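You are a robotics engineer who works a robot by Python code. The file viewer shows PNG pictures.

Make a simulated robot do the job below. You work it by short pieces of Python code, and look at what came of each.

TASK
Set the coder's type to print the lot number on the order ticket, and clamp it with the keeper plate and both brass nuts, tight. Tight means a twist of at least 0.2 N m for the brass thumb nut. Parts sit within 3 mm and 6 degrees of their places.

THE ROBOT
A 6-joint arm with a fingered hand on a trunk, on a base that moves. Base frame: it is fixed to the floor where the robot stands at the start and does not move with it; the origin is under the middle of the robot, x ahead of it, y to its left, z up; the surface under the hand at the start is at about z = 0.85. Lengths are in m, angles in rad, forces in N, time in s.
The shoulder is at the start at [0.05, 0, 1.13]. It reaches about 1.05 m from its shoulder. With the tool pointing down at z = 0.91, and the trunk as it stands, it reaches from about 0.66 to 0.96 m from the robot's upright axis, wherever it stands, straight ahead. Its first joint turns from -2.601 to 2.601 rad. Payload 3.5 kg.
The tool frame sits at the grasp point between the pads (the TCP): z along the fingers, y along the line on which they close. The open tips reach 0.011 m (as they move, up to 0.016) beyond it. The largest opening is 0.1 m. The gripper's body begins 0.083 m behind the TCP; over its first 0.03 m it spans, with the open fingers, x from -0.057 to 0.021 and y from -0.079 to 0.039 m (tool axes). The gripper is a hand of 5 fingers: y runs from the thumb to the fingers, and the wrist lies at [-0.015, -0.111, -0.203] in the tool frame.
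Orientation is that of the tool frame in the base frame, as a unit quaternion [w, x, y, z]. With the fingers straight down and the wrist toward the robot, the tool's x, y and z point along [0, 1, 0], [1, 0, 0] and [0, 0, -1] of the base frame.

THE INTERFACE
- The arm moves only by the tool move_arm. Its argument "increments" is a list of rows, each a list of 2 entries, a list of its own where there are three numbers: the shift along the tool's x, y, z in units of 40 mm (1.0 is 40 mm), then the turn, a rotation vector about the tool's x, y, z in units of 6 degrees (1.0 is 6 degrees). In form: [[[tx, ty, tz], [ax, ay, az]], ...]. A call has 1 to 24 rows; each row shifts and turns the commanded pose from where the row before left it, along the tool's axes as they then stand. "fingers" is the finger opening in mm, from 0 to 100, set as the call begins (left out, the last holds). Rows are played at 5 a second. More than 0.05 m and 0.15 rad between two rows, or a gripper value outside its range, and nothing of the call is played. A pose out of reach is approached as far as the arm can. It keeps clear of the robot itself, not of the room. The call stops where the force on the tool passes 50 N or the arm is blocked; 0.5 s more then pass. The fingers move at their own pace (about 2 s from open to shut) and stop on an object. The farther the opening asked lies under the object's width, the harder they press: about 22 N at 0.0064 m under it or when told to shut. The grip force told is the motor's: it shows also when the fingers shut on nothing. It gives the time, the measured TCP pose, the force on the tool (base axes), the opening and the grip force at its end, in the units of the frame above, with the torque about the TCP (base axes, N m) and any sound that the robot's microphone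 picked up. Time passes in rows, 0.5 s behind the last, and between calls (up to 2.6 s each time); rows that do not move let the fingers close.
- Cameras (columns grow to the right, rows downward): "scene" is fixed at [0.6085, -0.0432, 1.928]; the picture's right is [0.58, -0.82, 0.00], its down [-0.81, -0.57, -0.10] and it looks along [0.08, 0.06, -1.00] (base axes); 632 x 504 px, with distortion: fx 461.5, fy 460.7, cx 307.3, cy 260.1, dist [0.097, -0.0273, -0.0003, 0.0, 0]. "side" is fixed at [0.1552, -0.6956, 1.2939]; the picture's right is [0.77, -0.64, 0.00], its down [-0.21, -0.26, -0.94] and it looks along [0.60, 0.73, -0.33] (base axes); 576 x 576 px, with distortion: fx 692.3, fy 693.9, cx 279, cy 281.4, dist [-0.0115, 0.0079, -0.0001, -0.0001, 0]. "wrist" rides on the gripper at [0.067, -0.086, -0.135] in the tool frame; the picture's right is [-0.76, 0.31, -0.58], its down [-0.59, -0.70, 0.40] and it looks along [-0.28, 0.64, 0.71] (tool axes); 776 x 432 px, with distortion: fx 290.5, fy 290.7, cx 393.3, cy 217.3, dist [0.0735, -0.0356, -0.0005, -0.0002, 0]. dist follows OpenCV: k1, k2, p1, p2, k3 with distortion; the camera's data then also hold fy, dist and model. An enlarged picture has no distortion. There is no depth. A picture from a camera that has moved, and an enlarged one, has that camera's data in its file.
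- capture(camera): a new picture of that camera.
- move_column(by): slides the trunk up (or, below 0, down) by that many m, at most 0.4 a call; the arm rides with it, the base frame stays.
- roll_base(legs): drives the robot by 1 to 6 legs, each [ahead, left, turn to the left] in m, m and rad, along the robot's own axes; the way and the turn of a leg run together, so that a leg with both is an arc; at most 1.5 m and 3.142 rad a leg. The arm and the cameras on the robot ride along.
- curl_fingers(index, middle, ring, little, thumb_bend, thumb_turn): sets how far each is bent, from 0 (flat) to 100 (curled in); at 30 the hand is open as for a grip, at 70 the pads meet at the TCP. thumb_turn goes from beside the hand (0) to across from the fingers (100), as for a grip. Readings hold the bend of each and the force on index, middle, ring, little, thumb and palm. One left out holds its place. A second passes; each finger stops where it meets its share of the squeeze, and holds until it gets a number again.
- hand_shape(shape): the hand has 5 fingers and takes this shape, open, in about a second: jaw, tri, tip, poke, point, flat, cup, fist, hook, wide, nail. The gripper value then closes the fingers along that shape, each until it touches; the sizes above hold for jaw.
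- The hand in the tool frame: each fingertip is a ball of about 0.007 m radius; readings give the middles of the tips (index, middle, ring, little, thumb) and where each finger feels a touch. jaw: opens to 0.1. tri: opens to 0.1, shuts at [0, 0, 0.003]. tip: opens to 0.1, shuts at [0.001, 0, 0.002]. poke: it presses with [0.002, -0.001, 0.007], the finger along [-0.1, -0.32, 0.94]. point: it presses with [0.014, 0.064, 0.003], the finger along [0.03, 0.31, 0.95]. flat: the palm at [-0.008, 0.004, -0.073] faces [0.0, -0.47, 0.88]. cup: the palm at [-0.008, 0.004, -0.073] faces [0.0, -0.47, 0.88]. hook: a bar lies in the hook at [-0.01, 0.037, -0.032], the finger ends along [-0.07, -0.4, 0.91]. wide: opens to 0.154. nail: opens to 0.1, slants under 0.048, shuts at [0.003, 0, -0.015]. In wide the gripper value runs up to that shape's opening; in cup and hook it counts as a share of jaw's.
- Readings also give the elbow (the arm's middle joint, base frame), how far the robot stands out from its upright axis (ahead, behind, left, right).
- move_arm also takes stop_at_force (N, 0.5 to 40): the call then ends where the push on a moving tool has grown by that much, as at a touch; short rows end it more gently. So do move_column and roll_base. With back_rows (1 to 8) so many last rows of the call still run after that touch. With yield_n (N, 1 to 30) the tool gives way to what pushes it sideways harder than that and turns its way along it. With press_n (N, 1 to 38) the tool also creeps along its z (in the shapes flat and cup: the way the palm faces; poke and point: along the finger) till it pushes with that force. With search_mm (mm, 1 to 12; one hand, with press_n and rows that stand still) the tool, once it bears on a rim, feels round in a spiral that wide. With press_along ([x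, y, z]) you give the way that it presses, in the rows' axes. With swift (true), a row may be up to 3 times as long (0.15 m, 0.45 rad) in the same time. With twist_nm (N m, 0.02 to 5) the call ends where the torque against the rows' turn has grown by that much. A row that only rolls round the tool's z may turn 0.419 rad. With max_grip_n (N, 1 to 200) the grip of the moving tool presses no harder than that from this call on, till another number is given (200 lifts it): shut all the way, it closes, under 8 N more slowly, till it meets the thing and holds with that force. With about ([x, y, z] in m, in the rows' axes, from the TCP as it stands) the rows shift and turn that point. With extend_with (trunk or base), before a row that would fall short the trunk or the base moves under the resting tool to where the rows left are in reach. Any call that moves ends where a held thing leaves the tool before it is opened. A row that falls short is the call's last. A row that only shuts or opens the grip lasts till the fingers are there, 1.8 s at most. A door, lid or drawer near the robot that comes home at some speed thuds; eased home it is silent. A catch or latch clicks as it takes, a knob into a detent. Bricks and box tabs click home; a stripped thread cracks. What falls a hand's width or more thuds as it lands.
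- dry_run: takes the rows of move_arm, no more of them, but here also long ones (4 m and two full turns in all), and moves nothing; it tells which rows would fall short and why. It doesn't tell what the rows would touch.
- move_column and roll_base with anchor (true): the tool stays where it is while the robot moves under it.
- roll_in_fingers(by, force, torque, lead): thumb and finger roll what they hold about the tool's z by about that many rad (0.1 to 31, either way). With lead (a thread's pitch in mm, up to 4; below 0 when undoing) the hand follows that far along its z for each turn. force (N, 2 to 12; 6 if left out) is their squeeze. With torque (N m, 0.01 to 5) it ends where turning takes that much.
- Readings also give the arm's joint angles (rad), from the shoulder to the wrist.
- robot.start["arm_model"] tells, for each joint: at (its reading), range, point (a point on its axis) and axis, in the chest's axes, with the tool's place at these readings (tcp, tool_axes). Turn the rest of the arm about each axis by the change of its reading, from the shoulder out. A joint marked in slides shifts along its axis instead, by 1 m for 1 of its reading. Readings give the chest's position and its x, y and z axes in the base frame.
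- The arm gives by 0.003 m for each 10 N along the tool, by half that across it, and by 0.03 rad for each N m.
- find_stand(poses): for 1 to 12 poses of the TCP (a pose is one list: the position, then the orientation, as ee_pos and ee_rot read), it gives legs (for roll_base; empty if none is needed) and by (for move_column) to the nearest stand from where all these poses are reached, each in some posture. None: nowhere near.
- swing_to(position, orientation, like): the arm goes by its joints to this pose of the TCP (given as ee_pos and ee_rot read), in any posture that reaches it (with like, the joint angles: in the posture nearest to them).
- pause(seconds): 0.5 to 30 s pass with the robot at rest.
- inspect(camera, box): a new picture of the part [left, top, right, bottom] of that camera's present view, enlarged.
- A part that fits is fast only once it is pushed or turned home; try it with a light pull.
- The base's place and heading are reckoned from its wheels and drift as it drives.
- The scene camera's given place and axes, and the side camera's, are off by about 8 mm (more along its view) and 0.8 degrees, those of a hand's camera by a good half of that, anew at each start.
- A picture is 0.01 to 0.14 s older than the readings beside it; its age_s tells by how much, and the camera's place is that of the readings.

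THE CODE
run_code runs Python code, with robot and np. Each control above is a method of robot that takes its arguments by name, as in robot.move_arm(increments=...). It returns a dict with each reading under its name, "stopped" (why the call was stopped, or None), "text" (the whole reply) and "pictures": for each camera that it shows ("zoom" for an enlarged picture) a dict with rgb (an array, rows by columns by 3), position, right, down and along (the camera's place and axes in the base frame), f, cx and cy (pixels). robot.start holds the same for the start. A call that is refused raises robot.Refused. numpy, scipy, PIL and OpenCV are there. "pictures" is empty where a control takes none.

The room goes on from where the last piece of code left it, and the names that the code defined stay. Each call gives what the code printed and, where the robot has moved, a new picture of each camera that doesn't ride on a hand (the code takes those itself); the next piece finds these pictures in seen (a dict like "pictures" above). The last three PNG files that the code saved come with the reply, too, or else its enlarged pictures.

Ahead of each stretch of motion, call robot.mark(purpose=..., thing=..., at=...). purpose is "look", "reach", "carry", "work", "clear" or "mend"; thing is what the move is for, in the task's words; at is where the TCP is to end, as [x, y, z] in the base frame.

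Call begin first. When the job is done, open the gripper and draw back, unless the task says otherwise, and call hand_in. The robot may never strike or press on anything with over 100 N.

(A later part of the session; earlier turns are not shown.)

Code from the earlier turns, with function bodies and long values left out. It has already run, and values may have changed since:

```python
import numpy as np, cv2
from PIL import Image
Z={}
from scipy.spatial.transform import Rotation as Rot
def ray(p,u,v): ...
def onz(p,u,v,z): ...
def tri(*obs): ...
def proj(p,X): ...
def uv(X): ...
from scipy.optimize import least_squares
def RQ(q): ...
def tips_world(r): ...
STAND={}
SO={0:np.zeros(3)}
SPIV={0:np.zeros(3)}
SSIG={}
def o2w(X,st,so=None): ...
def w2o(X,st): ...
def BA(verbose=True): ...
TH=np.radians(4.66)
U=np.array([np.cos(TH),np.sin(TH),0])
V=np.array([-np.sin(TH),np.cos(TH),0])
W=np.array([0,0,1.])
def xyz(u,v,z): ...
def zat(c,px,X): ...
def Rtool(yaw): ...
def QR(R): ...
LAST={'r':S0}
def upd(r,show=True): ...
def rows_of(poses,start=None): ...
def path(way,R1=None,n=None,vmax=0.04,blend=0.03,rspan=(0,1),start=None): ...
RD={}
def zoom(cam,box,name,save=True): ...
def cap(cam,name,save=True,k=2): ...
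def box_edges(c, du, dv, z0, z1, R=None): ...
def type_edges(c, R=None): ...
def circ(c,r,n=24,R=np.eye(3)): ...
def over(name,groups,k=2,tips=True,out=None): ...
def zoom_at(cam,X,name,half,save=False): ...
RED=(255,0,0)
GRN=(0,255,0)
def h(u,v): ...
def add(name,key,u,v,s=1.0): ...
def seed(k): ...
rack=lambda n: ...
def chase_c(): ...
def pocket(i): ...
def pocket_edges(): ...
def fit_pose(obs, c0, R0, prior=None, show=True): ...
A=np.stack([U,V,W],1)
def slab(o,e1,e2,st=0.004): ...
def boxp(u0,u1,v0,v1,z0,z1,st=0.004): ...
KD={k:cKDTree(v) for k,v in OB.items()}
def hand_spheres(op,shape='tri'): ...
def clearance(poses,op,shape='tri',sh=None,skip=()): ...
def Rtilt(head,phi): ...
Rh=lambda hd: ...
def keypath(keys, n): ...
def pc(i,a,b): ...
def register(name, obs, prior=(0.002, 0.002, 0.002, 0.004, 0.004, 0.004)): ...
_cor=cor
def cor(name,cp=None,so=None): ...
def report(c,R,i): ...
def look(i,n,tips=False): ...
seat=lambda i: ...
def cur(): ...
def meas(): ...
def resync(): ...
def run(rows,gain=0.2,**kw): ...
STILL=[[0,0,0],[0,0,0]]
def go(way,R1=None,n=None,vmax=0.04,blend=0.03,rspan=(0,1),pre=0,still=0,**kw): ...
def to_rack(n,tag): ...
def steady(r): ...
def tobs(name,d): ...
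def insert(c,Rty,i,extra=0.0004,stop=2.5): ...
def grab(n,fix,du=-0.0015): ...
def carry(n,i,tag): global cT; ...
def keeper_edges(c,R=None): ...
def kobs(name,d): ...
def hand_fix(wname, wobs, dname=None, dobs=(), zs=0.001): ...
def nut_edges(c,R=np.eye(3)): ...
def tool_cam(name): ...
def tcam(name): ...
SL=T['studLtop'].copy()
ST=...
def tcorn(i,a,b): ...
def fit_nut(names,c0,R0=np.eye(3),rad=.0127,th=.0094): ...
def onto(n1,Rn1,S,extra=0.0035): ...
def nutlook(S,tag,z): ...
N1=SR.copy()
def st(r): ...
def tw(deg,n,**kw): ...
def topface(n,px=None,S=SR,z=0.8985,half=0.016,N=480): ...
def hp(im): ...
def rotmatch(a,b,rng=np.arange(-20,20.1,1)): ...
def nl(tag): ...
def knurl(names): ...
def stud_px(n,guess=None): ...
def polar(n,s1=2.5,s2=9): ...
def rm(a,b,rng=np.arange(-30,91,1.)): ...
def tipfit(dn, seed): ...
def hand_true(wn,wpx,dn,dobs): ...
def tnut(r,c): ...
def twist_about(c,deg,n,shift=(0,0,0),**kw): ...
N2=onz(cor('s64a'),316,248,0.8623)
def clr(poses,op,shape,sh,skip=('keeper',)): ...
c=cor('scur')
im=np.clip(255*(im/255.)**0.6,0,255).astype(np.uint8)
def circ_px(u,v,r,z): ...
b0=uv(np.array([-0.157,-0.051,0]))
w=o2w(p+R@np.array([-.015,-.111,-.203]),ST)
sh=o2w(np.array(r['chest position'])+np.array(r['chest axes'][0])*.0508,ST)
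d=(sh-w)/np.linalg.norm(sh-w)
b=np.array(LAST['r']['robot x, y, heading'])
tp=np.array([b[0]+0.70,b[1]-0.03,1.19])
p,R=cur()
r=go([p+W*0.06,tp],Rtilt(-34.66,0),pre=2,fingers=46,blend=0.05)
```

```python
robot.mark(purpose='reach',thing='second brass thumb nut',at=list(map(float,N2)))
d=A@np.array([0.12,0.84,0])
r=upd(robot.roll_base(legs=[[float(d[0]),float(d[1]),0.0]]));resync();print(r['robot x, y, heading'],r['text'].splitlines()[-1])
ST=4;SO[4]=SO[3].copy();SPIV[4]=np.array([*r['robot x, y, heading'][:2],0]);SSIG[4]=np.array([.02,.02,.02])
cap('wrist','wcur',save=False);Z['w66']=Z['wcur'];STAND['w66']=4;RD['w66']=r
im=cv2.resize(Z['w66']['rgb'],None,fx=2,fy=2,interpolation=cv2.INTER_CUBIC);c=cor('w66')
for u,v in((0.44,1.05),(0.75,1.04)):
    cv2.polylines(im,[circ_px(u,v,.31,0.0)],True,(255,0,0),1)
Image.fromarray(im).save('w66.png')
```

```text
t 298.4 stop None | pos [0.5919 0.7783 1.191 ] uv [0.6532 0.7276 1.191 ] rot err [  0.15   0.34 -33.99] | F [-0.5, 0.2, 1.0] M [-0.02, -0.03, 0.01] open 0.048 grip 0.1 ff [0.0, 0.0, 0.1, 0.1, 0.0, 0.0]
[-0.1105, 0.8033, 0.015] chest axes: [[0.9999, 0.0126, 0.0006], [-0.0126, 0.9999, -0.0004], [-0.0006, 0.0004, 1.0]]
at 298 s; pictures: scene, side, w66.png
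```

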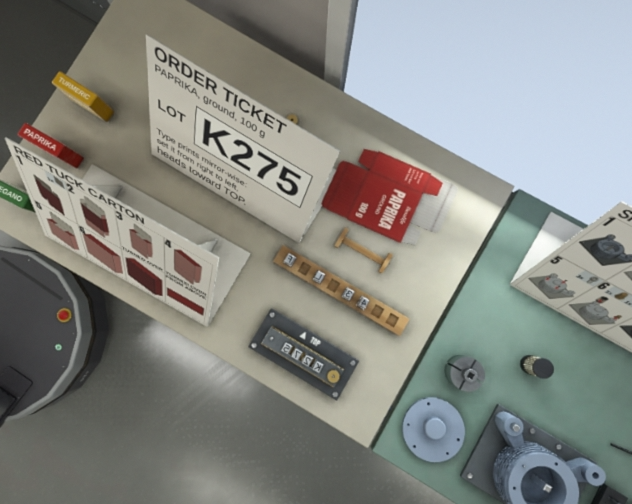

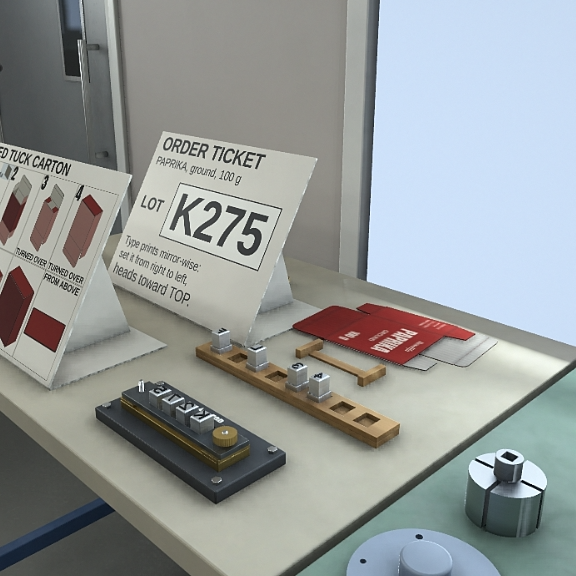

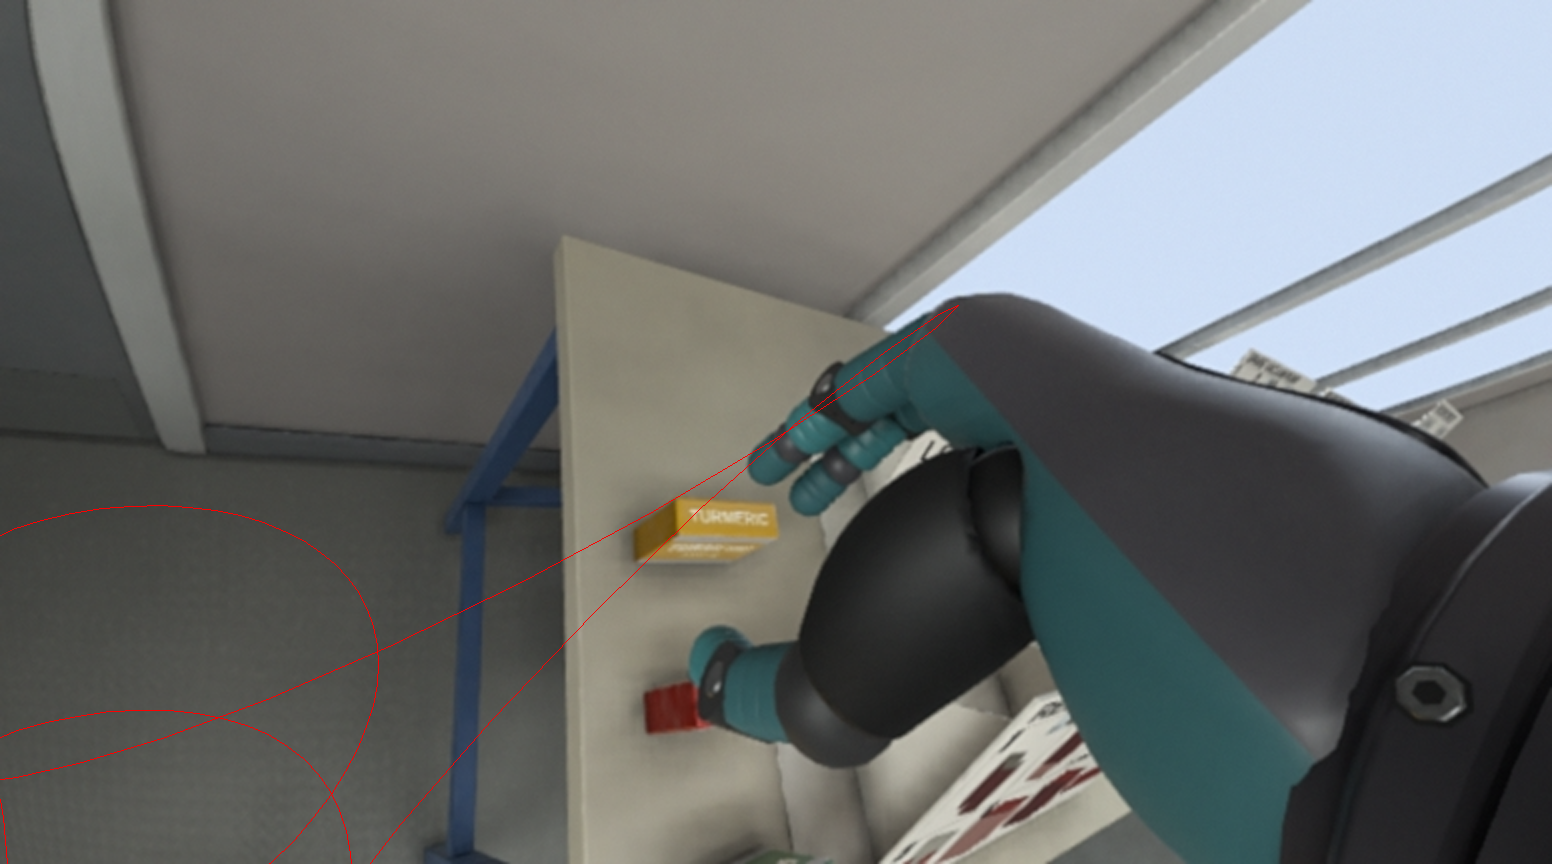

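```python
c=cor('w66')
for nm,(u,v),z in(('table back corner',(566,237),0.8515),('table edge near',(583,860),0.8515),('table back edge',(850,320),0.8515),('frame foot L',(166,451),0),('frame foot R',(205,453),0),('skirt bottom',(400,465),0),('skirt bottom2',(550,473),0),('door bottom',(20,437),0),('leg back foot',(445,530),0),('leg front foot',(425,852),0),('turmeric foot',(635,560),0.8515)):
    print(nm,uv(onz(c,*h(u,v),z)))
print('cam',uv(c['position']))
cs=cor('scur')
for nm,(u,v),z in(('table left edge',(190,55),0.8515),('table left edge2',(20,325),0.8515),('turmeric foot',(228,232),0.8515),('turmeric top',(120,143),0.98)): print('scene',nm,uv(onz(cs,*h(u,v),z)))
```

```text
table back corner [1.0718 0.6649 0.8515]
table edge near [0.5382 0.6689 0.8515]
table back edge [1.0729 0.2682 0.8515]
frame foot L [1.1565 1.0493 0.    ]
frame foot R [1.1569 1.002  0.    ]
skirt bottom [1.1532 0.7258 0.    ]
skirt bottom2 [1.1519 0.4405 0.    ]
door bottom [1.1649 1.218  0.    ]
leg back foot [1.0176 0.643  0.    ]
leg front foot [0.4721 0.6444 0.    ]
turmeric foot [0.7368 0.6191 0.8515]
cam [0.6231 0.8256 1.3285]
scene table left edge [0.9073 0.6641 0.8515]
scene table left edge2 [0.5371 0.6567 0.8515]
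scene turmeric foot [0.7499 0.5179 0.8515]
scene turmeric top [0.755  0.5828 0.98  ]
at 298 s; pictures: none, as the robot has not moved
```

```python
def arc_leg(b0,b1):
    th=b1[2]-b0[2];c_,s_=np.cos(b0[2]),np.sin(b0[2]);D=np.array([[c_,s_],[-s_,c_]])@(np.array(b1[:2])-b0[:2])
    if abs(th)<1e-4: return [float(D[0]),float(D[1]),0.0]
    M=np.array([[np.sin(th),-(1-np.cos(th))],[1-np.cos(th),np.sin(th)]])/th
    a=np.linalg.solve(M,D);return [float(a[0]),float(a[1]),float(th)]
b0=np.array(LAST['r']['robot x, y, heading']);e=xyz(0.775,1.03,0);b1=np.array([e[0],e[1],TH+np.radians(-75)])
leg=arc_leg(b0,b1);print(leg)
r=upd(robot.roll_base(legs=[leg]));resync();print(r['robot x, y, heading'],b1,r['stands out'],r['text'].splitlines()[-1])
ST=5;SO[5]=SO[3].copy();SPIV[5]=np.array([*r['robot x, y, heading'][:2],0]);SSIG[5]=np.array([.02,.02,.02])
cap('wrist','wcur',save=False);cap('wrist','w67')
```

```text
[0.5269132494332706, 0.7372213369076794, -1.2426645958528113]
t 303.0 stop None | pos [0.8908 0.4083 1.1902] uv [0.921  0.3346 1.1902] rot err [   0.18    0.2  -106.59] | F [0.0, -0.1, 0.4] M [0.05, 0.02, -0.02] open 0.048 grip 0.0 ff [0.1, 0.0, 0.1, 0.0, 0.1, 0.0]
[0.7063, 1.0838, -1.256] [ 0.6888  1.0896 -1.2277] [0.756, 0.349, 0.31, 0.31] cut short: leg 1
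at 303 s; pictures: scene, side, w67.png
```

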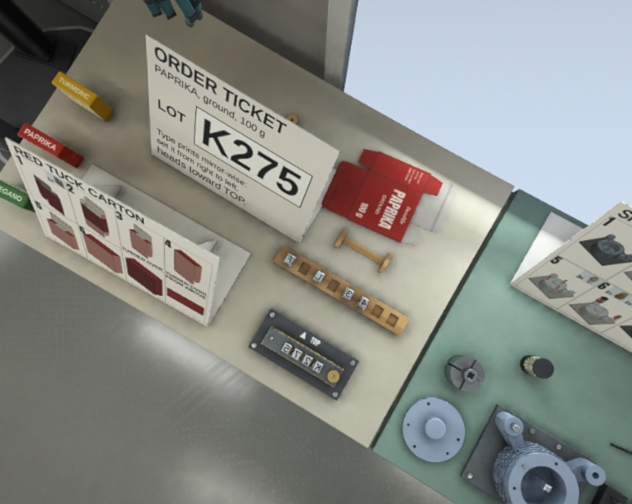

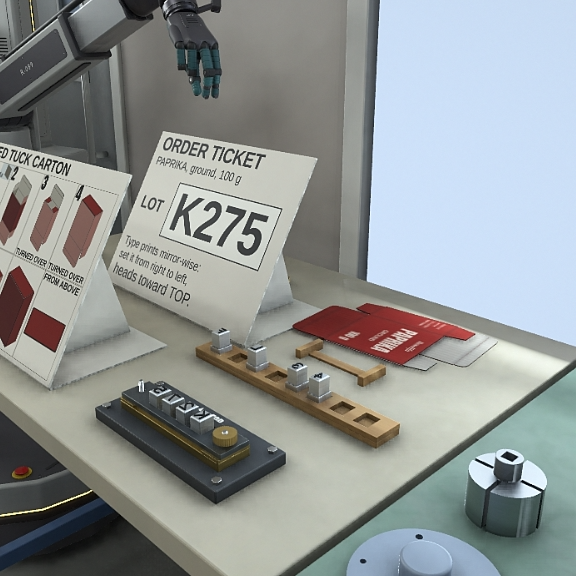

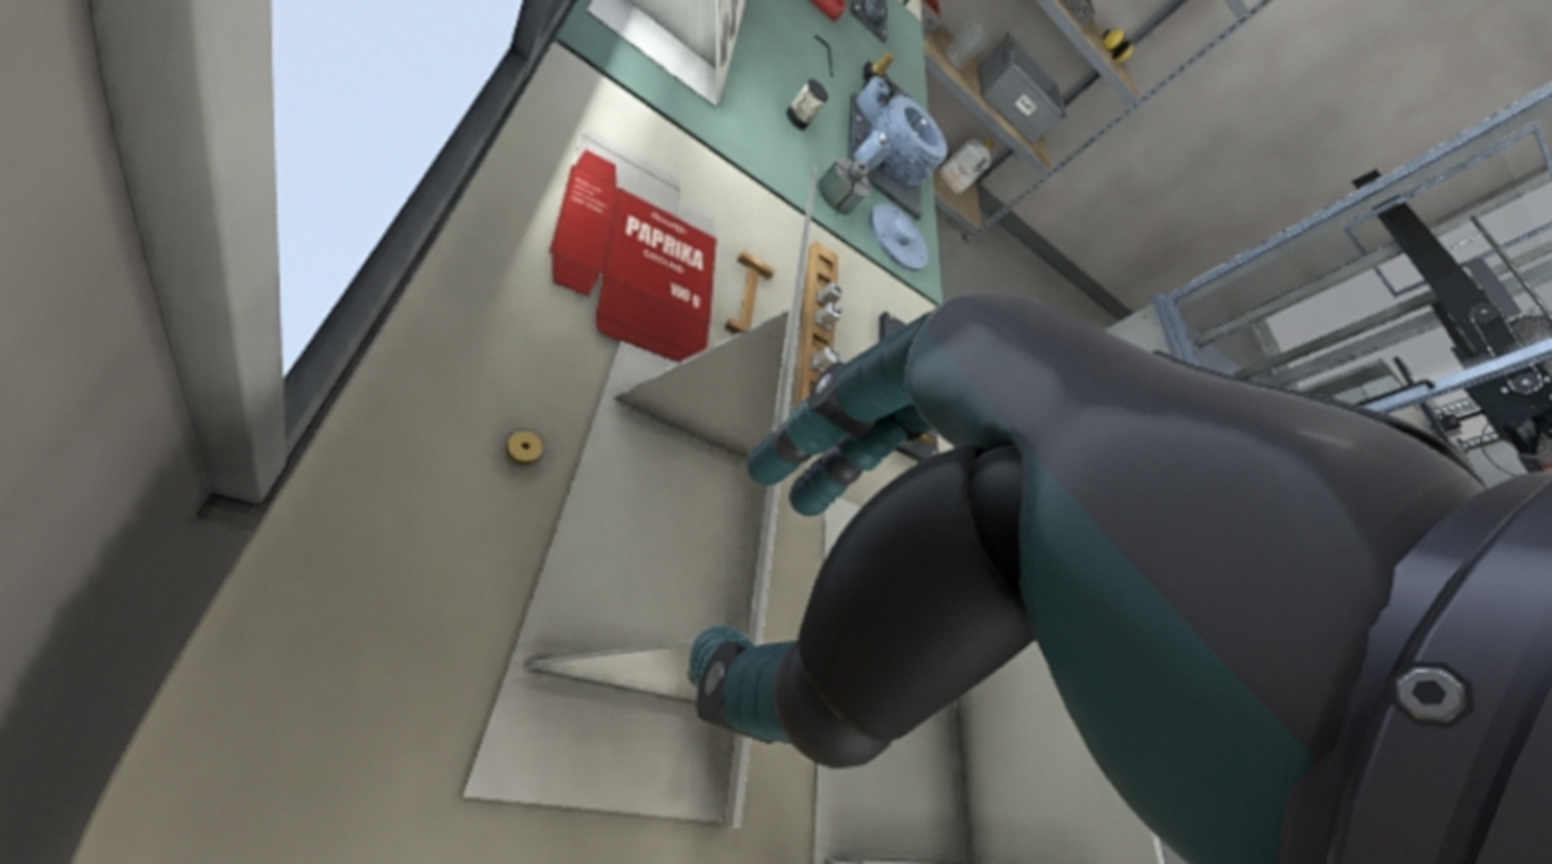

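```python
print(LAST['r']['text'])
zoom('wrist',[210,160,400,266],'w67a');zoom('wrist',[220,300,420,412+20],'w67b');zoom('side',[150,30,246,126],'d67a')
```

```text
time_s: 303.0
ee_pos: [0.8908, 0.4083, 1.1902]
ee_rot: [-0.002, 0.995, -0.104, 0.0]
ft_force: [0.0, -0.1, 0.4]
wrist_torque: [0.05, 0.02, -0.02]
opening: 0.048
gripper_force: 0.0
shape: tri
bend: [51.0, 52.0, 93.0, 96.0, 51.0, 100.0]
finger forces: [0.1, 0.0, 0.1, 0.0, 0.1, 0.0]
fingertips: [[0.0088, 0.031, 0.0035], [-0.0088, 0.0299, 0.002], [-0.0231, -0.0162, -0.0406], [-0.0339, -0.0166, -0.049], [-0.0008, -0.0309, 0.002]]
joint angles: [-0.012, 2.019, 0.0, 0.129, -0.311, -1.456, 0.483]
elbow: [0.8674, 0.6039, 1.3506]
trunk travel left (down, up): [-0.625, 0.085]
robot x, y, heading: [0.7063, 1.0838, -1.256]
stands out: [0.756, 0.349, 0.31, 0.31]
chest position: [0.7052, 1.0858, 1.1295]
chest axes: [[0.3123, -0.95, -0.0001], [0.95, 0.3123, -0.0017], [0.0016, 0.0004, 1.0]]
cut short: leg 1
at 303 s; pictures: w67a.png, w67b.png, d67a.png
```

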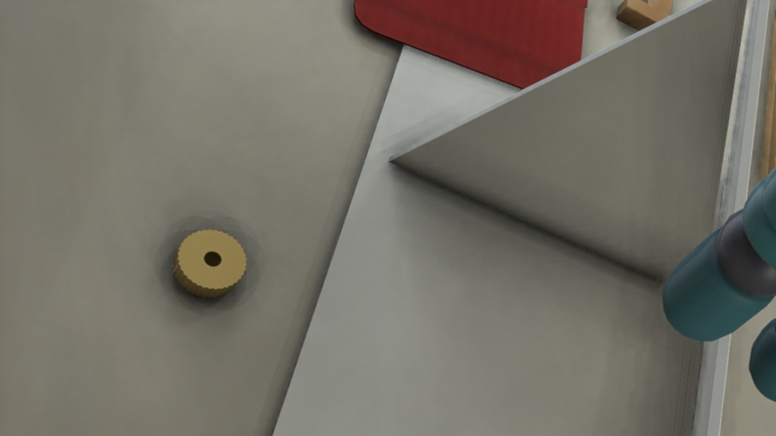

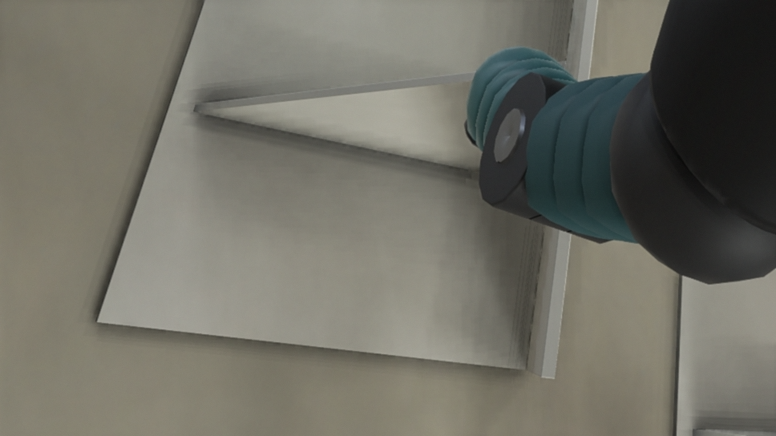

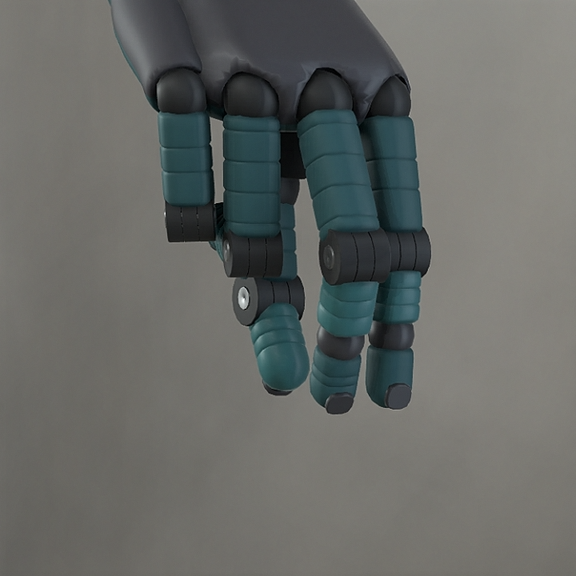

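```python
r=LAST['r'];tw_=tips_world(r)
def f(x):
    so=dict(SO);so[5]=x
    e=[proj(_cor('w67a',None,so),N2)[0]-[212,259]]
    e=[e[0]/4]
    e+=[(proj(_cor('w67',None,so),xyz(1.084,-0.371,0.8515))[0]-np.array(h(555,45)))/2]
    e+=[(proj(cor('d67a'),o2w(tw_[i],5,x))[0]-px)/10 for i,px in((0,(389,383)),(1,(336,386)),(4,(284,368)))]
    return np.r_[np.concatenate(e),x/SSIG[5]]
s=least_squares(f,np.zeros(3),x_scale=.001);print(s.x,s.fun.round(1));SO[5]=s.x
c=cor('w67b')
for nm,cn,px,z in(('plate corner',c,(97,322),0.8535),('plate edge',c,(204,0),0.8535),('strut L foot',c,(195,108),0.8535),('ticket top L',c,(543,378),1.115),('ticket top',c,(585,0),1.115),('plate corner R',cor('w67a'),(403,45),0.8535),('strut R foot',cor('w67a'),(390,160),0.8535),('nut',cor('w67a'),(212,259),0.8623),('ticket top R',cor('w67'),h(812,170),1.115),('table back',cor('w67'),h(75,860),0.8515),('table back',cor('w67'),h(268,503),0.8515),('frame',cor('w67'),h(262,500),0.0),('frame',cor('w67'),h(212,495),0.0)):
    print(nm,uv(onz(cn,*px,z)))
print('base',uv(o2w(SPIV[5],5)),'TCP',uv(o2w(r['ee_pos'],5)))
```

```text
[-0.0204 -0.0132  0.0188] [ 0.9  1.4 -0.2 -2.1 -0.4  0.2 -0.7 -0.4 -0.8 -0.2 -1.  -0.7  0.9]
plate corner [0.908  0.3901 0.8535]
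plate edge [0.9079 0.2658 0.8535]
strut L foot [0.8973 0.3101 0.8535]
ticket top L [0.8668 0.3899 1.115 ]
ticket top [0.8675 0.3092 1.115 ]
plate corner R [0.9066 0.0055 0.8535]
strut R foot [0.896  0.0704 0.8535]
nut [0.9526 0.1536 0.8623]
ticket top R [ 0.8663 -0.0033  1.115 ]
table back [1.0721 0.4363 0.8515]
table back [1.0775 0.2458 0.8515]
frame [ 1.2313 -0.0083  0.    ]
frame [1.294  0.0054 0.    ]
base [0.7706 1.0113 0.    ] TCP [0.9125 0.3256 1.1902]
at 303 s; pictures: none, as the robot has not moved
```

```python
N2w=onz(cor('w67a'),212,259,0.8623);n2=w2o(N2w,5)
R2=Rtilt(-106.6,0)
way=[w2o(N2w+U*0.008+W*0.29,5),n2+W*0.032]
P=path(way,R2,blend=0.12)
Rw=Rot.from_rotvec([0,0,SO[5][2]]).as_matrix()
shw=o2w(np.array(r['chest position'])+np.array(r['chest axes'][0])*.0508,5)
print(len(P),clr([(o2w(p,5),Rw@R) for p,R in P]+[(N2w,Rw@R2)],0.06,'tip',shw))
print(robot.dry_run(increments=rows_of(P+[(n2,R2)]))['text'])
```

```text
15 ({'ticket': (0.009, 13, 'arm0.18'), 'wall': (0.044, 8, [0.072, -0.096, -0.146])}, 0.727)
every row is in reach
fingertips at the last pose, as now bent (base frame): [[0.943, 0.208, 0.859], [0.926, 0.213, 0.86], [0.921, 0.26, 0.904], [0.912, 0.262, 0.912], [0.947, 0.27, 0.86]]
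at 303 s; pictures: scene, side
```

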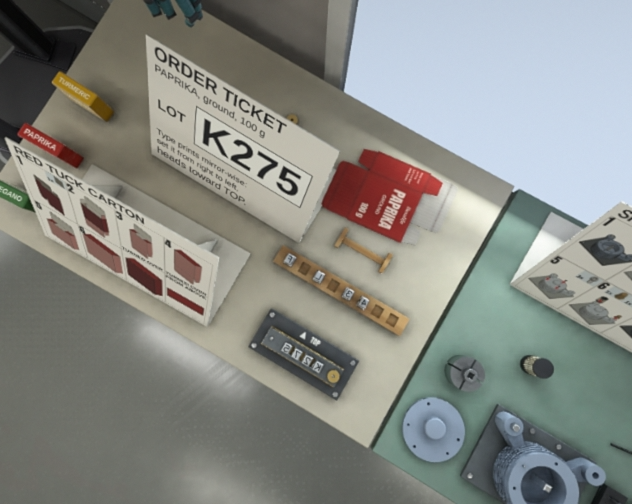

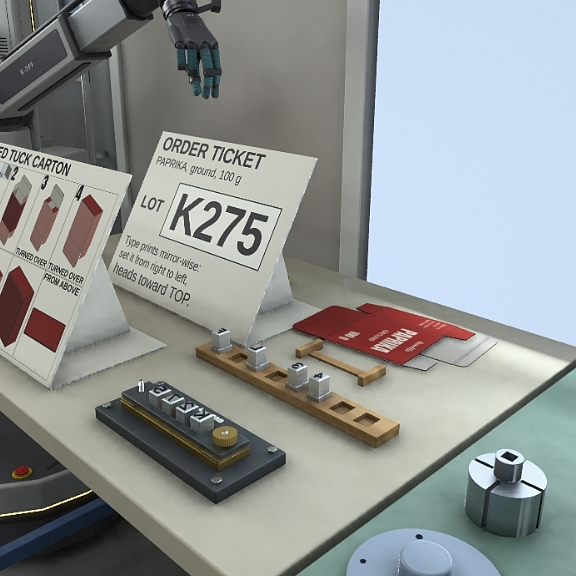

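```python
robot.mark(purpose='reach',thing='second brass thumb nut',at=list(map(float,n2)))
upd(robot.hand_shape(shape='tip'))
R2=Rtilt(-114,0)
way=[w2o(N2w+U*0.015+V*0.02+W*0.29,5),n2+W*0.032]
P=path(way,R2,blend=0.12,rspan=(0,.6))
print(len(P),clr([(o2w(p,5),Rw@R) for p,R in P]+[(N2w,Rw@R2)],0.06,'tip',shw))
r=run(rows_of(P),fingers=42)
cap('wrist','wcur',save=False);zoom_at('wrist',N2w,'w68a',130);over('w68a',[(nut_edges(N2w),RED)])
zoom('scene',[130,0,330,160],'s68a')
```

```text
t 303.9 stop None | pos [0.8884 0.4082 1.1901] uv [0.9186 0.3347 1.1901] rot err [   0.28    0.11 -106.59] | F [0.1, 0.1, -0.3] M [0.03, -0.01, 0.01] open 0.0999 grip 0.2 ff [0.0, 0.1, 0.0, 0.1, 0.0, 0.0]
15 ({'ticket': (0.017, 14, 'arm0.18'), 'wall': (0.032, 8, [0.072, -0.096, -0.146])}, 0.733)
t 307.4 stop None | pos [0.9411 0.2382 0.8946] uv [0.9573 0.161  0.8946] rot err [  -0.11    0.28 -113.66] | F [0.3, 0.5, -0.3] M [0.0, 0.02, -0.02] open 0.0377 grip 0.1 ff [0.0, 0.0, 0.0, 0.0, 0.0, 0.0]
  reading - estimate mm [-0.5 -0.9  0.3]
at 307 s; pictures: scene, side, w68a_o.png, s68a.png
```

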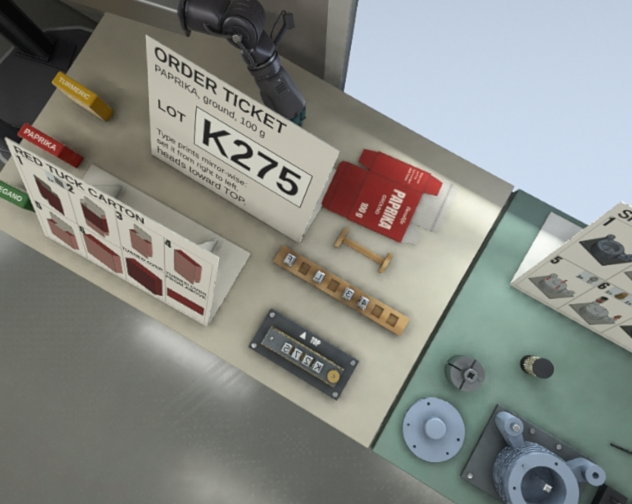

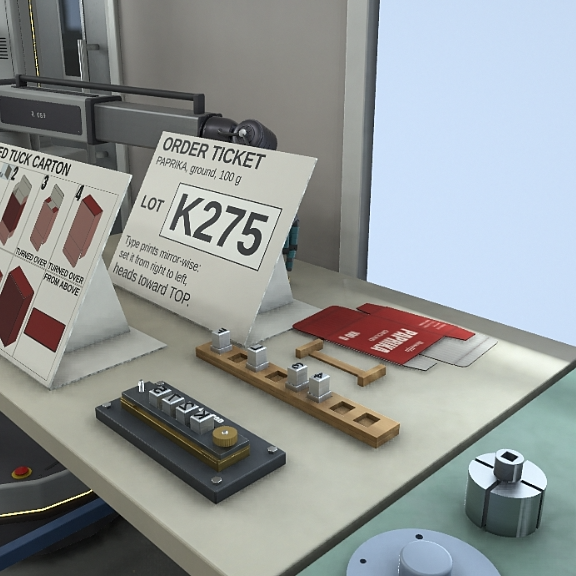

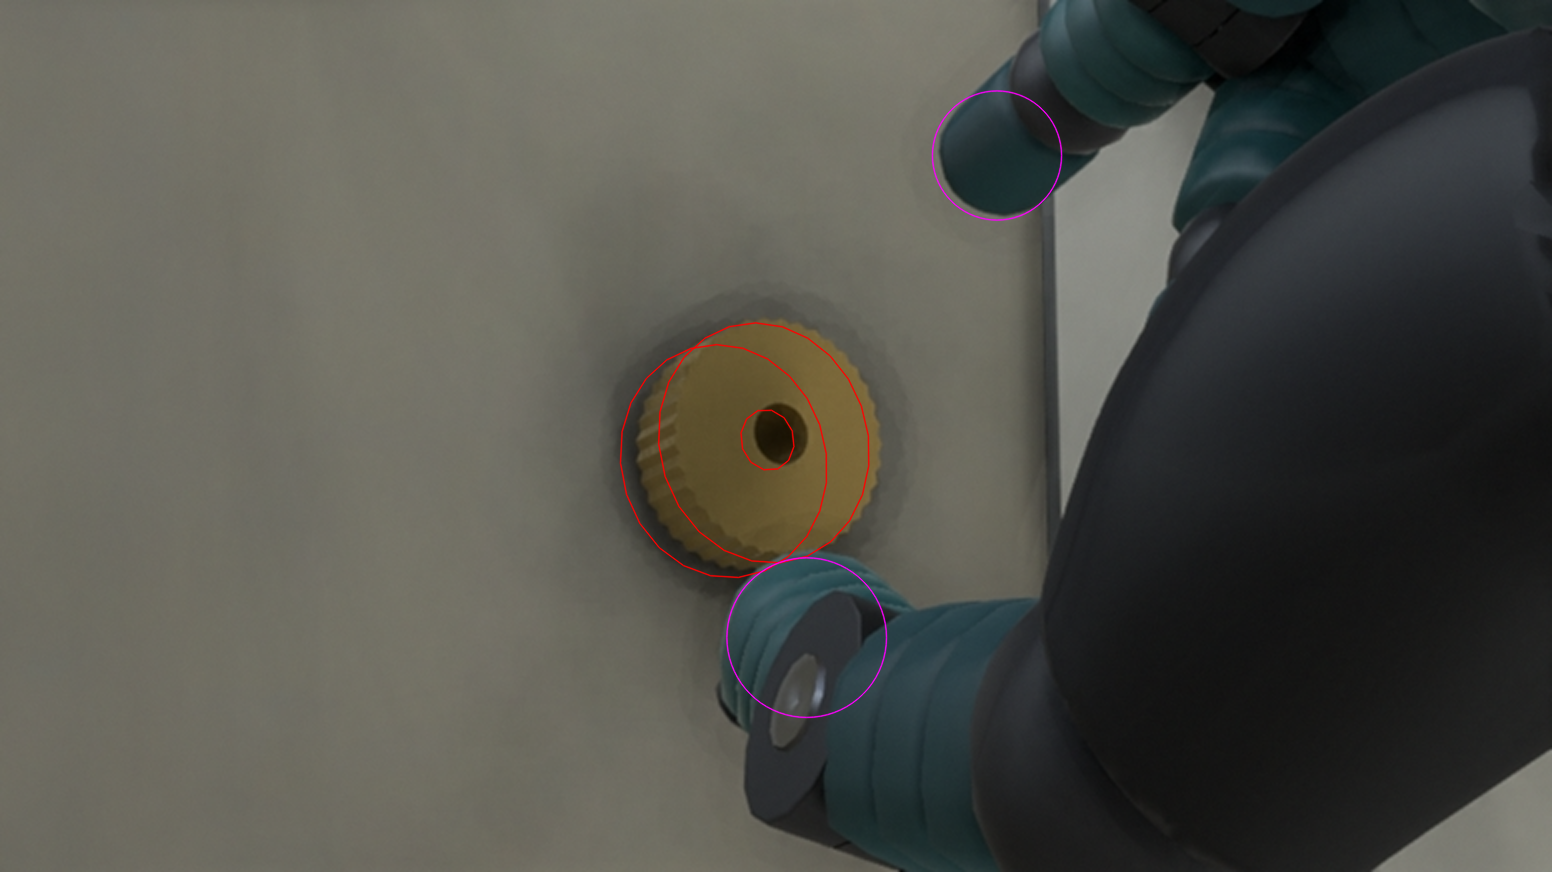

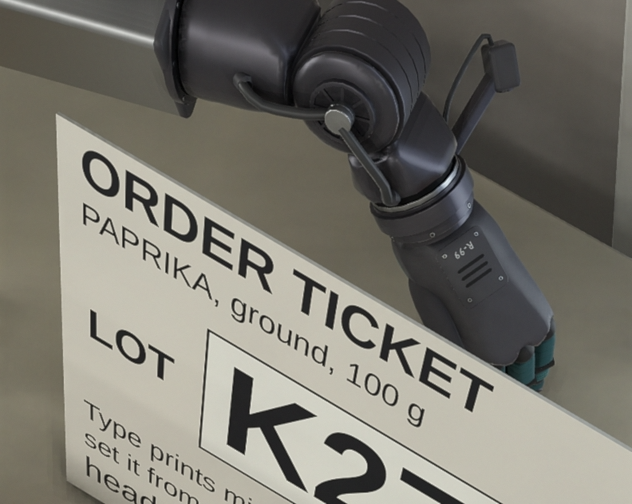

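```python
z=meas()[0][2]-0.8623
c=onz(tcam('w68a'),*h(781,433),z);print((1000*c).round(2),LAST['r']['fingertips'][0],LAST['r']['fingertips'][4])
p,R=cur();q=p+R@(np.array([c[0]-0.0003,c[1],0]));q[2]=0.8626
r=go([q+W*0.015,q],n=5,blend=0.008,stop_at_force=2.5)
cap('wrist','wcur',save=False);zoom_at('wrist',N2w,'w69a',65);over('w69a',[(nut_edges(N2w),RED)])
print(r['fingertips'][0],r['fingertips'][4])
```

```text
[-0.81  0.27 32.3 ] [0.0, 0.0275, 0.0042] [-0.0001, -0.0283, 0.0036]
t 309.1 stop None | pos [0.9398 0.2409 0.8631] uv [0.9563 0.1638 0.8631] rot err [  -0.01    0.19 -113.66] | F [0.4, -0.2, 0.2] M [-0.05, 0.02, 0.01] open 0.0377 grip 0.0 ff [0.0, 0.0, 0.1, 0.1, 0.0, 0.0]
  reading - estimate mm [-0.3  1.9  0.5]
[0.0, 0.0275, 0.0042] [-0.0001, -0.0283, 0.0036]
at 309 s; pictures: scene, side, w69a_o.png
```

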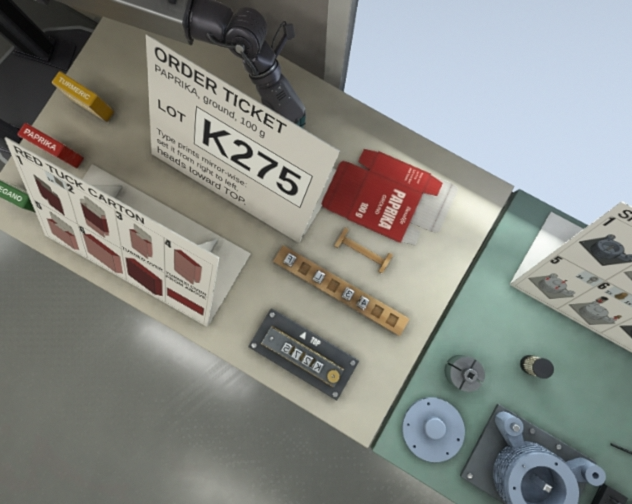

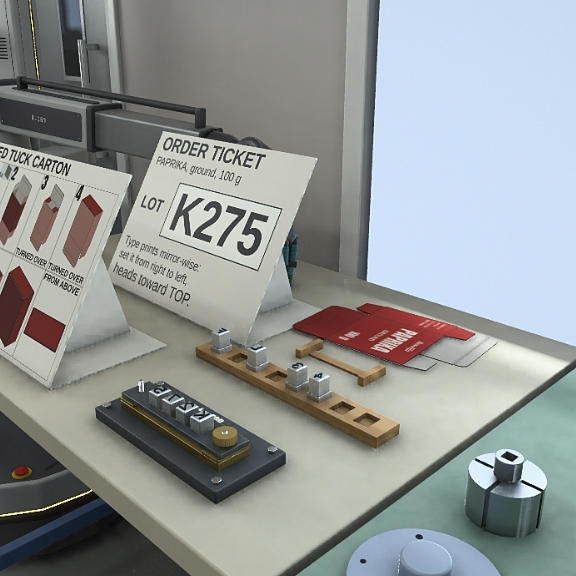

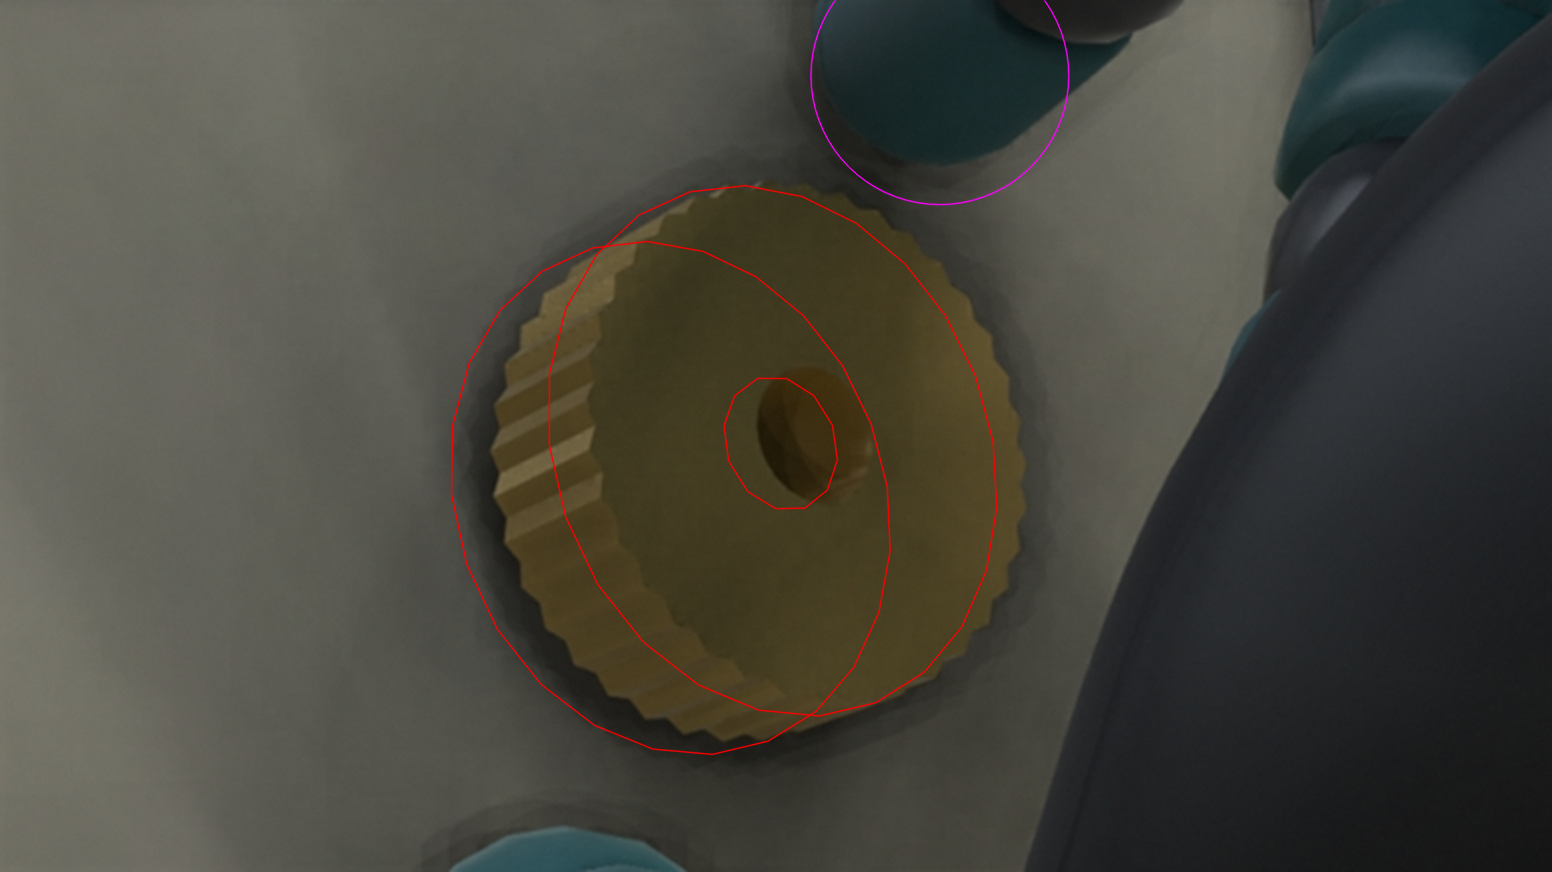

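```python
def rimfit(n,pts,hole,k=2,rad=0.013):
    ct=tcam(n);pts=np.array([h(*p) if k==2 else p for p in pts]);hole=np.array(h(*hole) if k==2 else hole)
    def f(x):
        e=[(np.linalg.norm((onz(ct,*p,x[2])-x)[:2])-rad)*1e4 for p in pts]
        return np.r_[e,(proj(ct,x)[0]-hole)/2]
    s=least_squares(f,np.zeros(3),x_scale=.001);print(n,(1000*s.x).round(2),s.fun.round(1));return s.x
c=rimfit('w69a',[(808,185),(878,210),(941,262),(989,334),(1020,420),(1027,508),(1009,591),(966,656),(926,681),(600,277),(586,392),(604,516),(643,585)][:9],(816,433))
print((1000*onz(tcam('w69a'),*h(816,433),0.0005)).round(2))
print([(k,RD[k]['ee_pos'][2],RD[k]['opening']) for k in RD if k[:2]=='w3' and k[2] in '3456'])
c=rimfit('w55a',[(376,96),(415,107),(452,133),(477,166),(494,206),(501,248),(495,288),(477,322),(455,342)],(395,222),k=1)
```

```text
w69a [-0.56  0.92  0.96] [-0.5  0.8  0.5 -0.9 -0.7 -0.1  0.9  1.  -1.1 -0.2  0.4]
[-0.35  0.74  0.5 ]
[('w33a', 0.886, 0.0344), ('w34a', 0.8926, 0.1), ('w35a', 0.8621, 0.0427), ('w36a', 0.8628, 0.0245)]
w55a [-1.15  2.26  1.61] [ 0.8 -0.5 -0.3 -0.7 -0.4  1.1  0.7 -0.2 -0.6 -0.1  0.3]
at 309 s; pictures: none, as the robot has not moved
```

```python
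r=run([[[-0.0008/0.04,0.0005/0.04,0.0004/0.04],[0,0,0]],STILL,STILL,STILL,STILL],fingers=0,max_grip_n=6);st(r)
cap('wrist','wcur',save=False);zoom_at('wrist',N2w,'w70a',65,save=True)
```

```text
t 310.6 stop None | pos [0.9394 0.2397 0.8622] uv [0.9558 0.1626 0.8622] rot err [  -0.01    0.19 -113.66] | F [-0.7, 0.3, 0.1] M [0.01, -0.01, 0.02] open 0.0259 grip 5.0 ff [4.0, 0.0, 0.1, 0.0, 4.0, 0.1]
  reading - estimate mm [ 0.2  0.5 -0.1]
tips [[0.0009, 0.0187, 0.0039], [-0.0089, -0.0138, -0.035], [0.0013, -0.0188, 0.0022]] 
touch [[-0.0004, 0.0135, 0.003], None, None, None, [0.0011, -0.012, 0.002]] bend [61.0, 93.0, 95.0, 98.0, 60.0, 100.0]
at 311 s; pictures: scene, side, w70a.png
```

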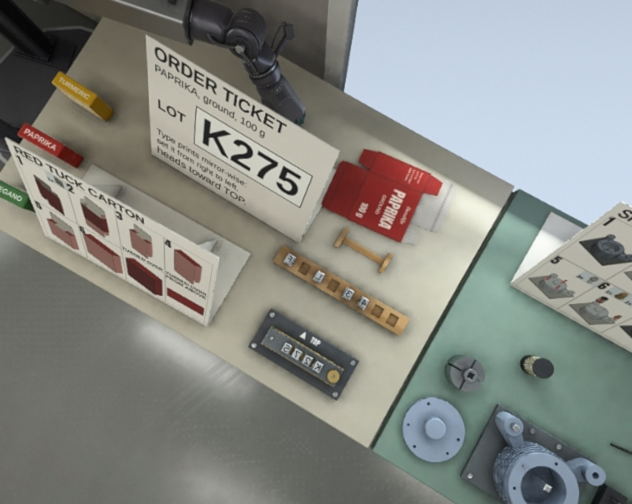

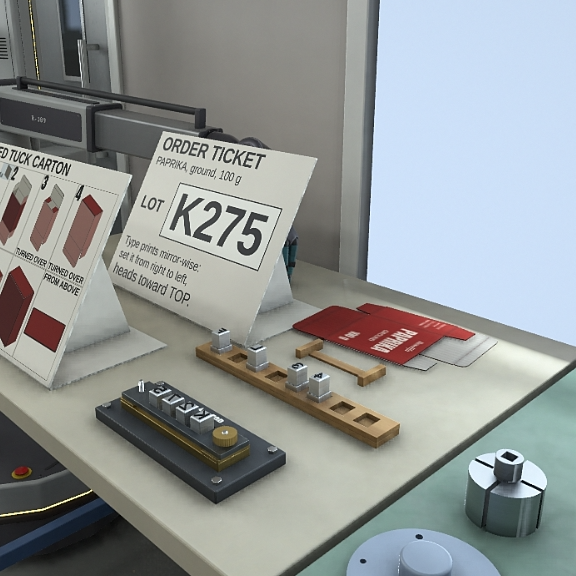

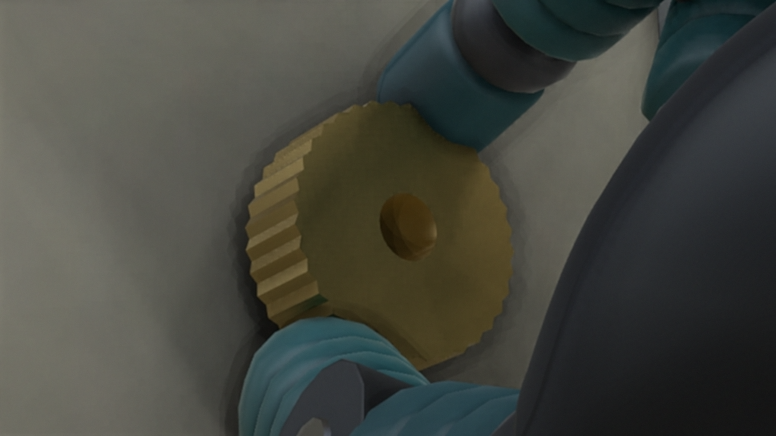

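```python
robot.mark(purpose='carry',thing='second brass thumb nut',at=list(map(float,SL+W*0.003)))
p,R=cur()
way=[w2o(N2w+U*0.013+V*0.01+W*0.30,5),w2o(xyz(0.935,0.30,1.19),5)]
P=path(way,R,blend=0.10,vmax=0.035)
print(len(P),clr([(o2w(p,5),Rw@R) for p,R in P],0.026,'tip',shw))
r=run(rows_of(P));st(r)
def nut_in_hand(name):
    cap('wrist','wcur',save=False)
    r=robot.inspect(camera='wrist',box=BOXH);Z[name]=r['pictures']['zoom'];STAND[name]=ST;RD[name]=LAST['r']
    a=Z['w70a']['rgb'];b=Z[name]['rgb']
    Image.fromarray(np.vstack([a,b])).save(name+'.png')
z=Z['w70a'];k=z['f']/290.5
x0=393.3-(z['cx']+.5)/k+.5;y0=217.3-(z['cy']+.5)/k+.5;BOXH=[round(x0),round(y0),round(x0+776/k),round(y0+432/k)];print(BOXH)
nut_in_hand('w71a')
```

```text
17 ({'ticket': (0.017, 2, 'arm0.18'), 'wall': (0.031, 8, [0.072, -0.096, -0.146])}, 0.642)
t 314.4 stop None | pos [0.9131 0.3852 1.1889] uv [0.9414 0.3097 1.1889] rot err [  -0.1     0.09 -113.66] | F [0.2, 1.2, -1.1] M [-0.01, 0.01, -0.02] open 0.0201 grip 6.0 ff [5.1, 0.0, 0.0, 0.1, 5.2, 0.0]
  reading - estimate mm [-1.7  1.2 -1.1]
tips [[0.0012, 0.0172, 0.0032], [-0.0077, -0.0162, -0.049], [0.0009, -0.0199, 0.0036]] 
touch [[-0.0002, 0.0115, 0.0026], None, None, None, [0.0028, -0.0134, 0.0022]] bend [61.0, 100.0, 100.0, 100.0, 61.0, 100.0]
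[315, 239, 444, 311]
at 314 s; pictures: scene, side, w71a.png
```

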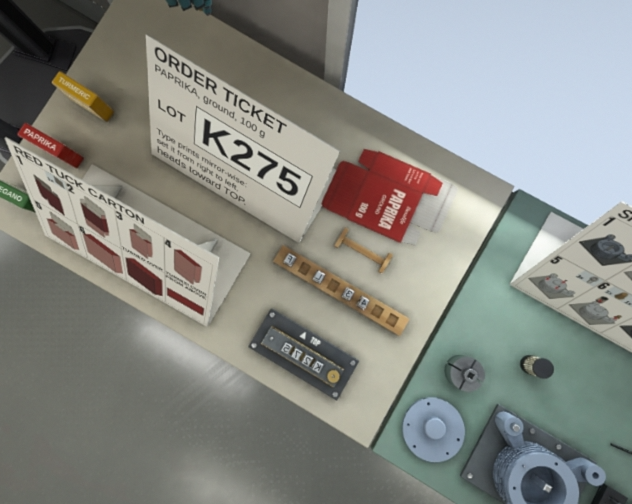

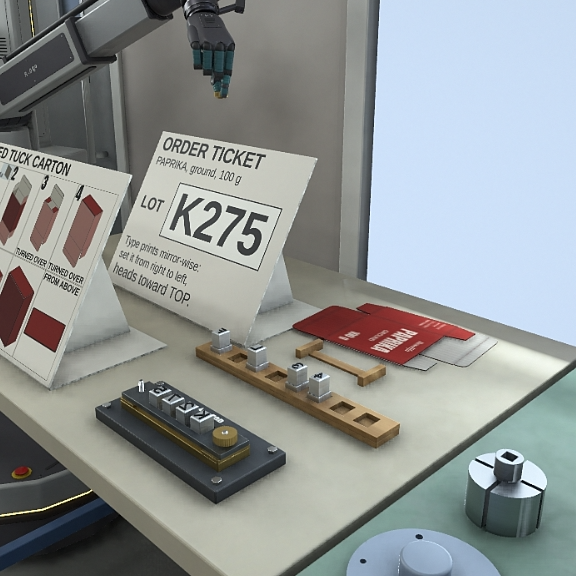

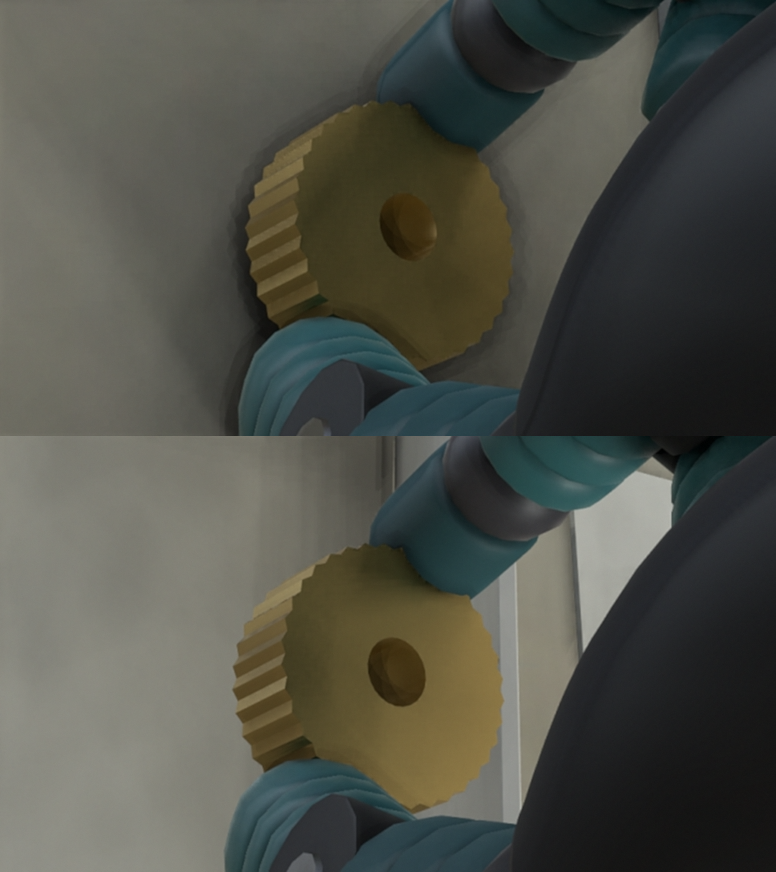

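```python
b=LAST['r']['robot x, y, heading'];bt=np.r_[o2w(np.array([b[0],b[1],0]),5)[:2],b[2]+SO[5][2]]
w1=np.r_[xyz(-0.06,0.83,0)[:2],0.0];w2=np.r_[xyz(-0.155,0.03,0)[:2],0.0]
legs=[arc_leg(bt,w1),arc_leg(w1,w2)];print(legs)
r=upd(robot.roll_base(legs=legs));resync();print(r['robot x, y, heading'],w2,r['text'].splitlines()[-1]);st(r)
ST=6;SO[6]=np.zeros(3);SPIV[6]=np.array([*r['robot x, y, heading'][:2],0]);SSIG[6]=np.array([.04,.04,.04])
nut_in_hand('w72a');cap('wrist','w72')
```

```text
[[-0.552726759018272, -0.7185081640898872, 1.2372126160777315], [-0.02969179939011926, -0.8050735351810893, 0.0]]
t 323.5 stop None | pos [0.588  0.0098 1.1889] uv [ 0.5869 -0.038   1.1889] rot err [ -0.17   0.16 -42.71] | F [0.5, -0.4, 0.1] M [-0.03, -0.01, 0.04] open 0.0189 grip 6.0 ff [5.2, 0.0, 0.0, 0.1, 5.2, 0.1]
[-0.1428, 0.0366, -0.021] [-0.1569  0.0173  0.    ] cut short: leg 1
tips [[0.0007, 0.0159, 0.0035], [-0.0077, -0.0162, -0.049], [0.0009, -0.0199, 0.0036]] 
touch [[0.0, 0.0116, 0.0027], None, None, None, [0.0004, -0.0124, 0.0029]] bend [61.0, 100.0, 100.0, 100.0, 62.0, 100.0]
at 324 s; pictures: scene, side, w72a.png, w72.png
```

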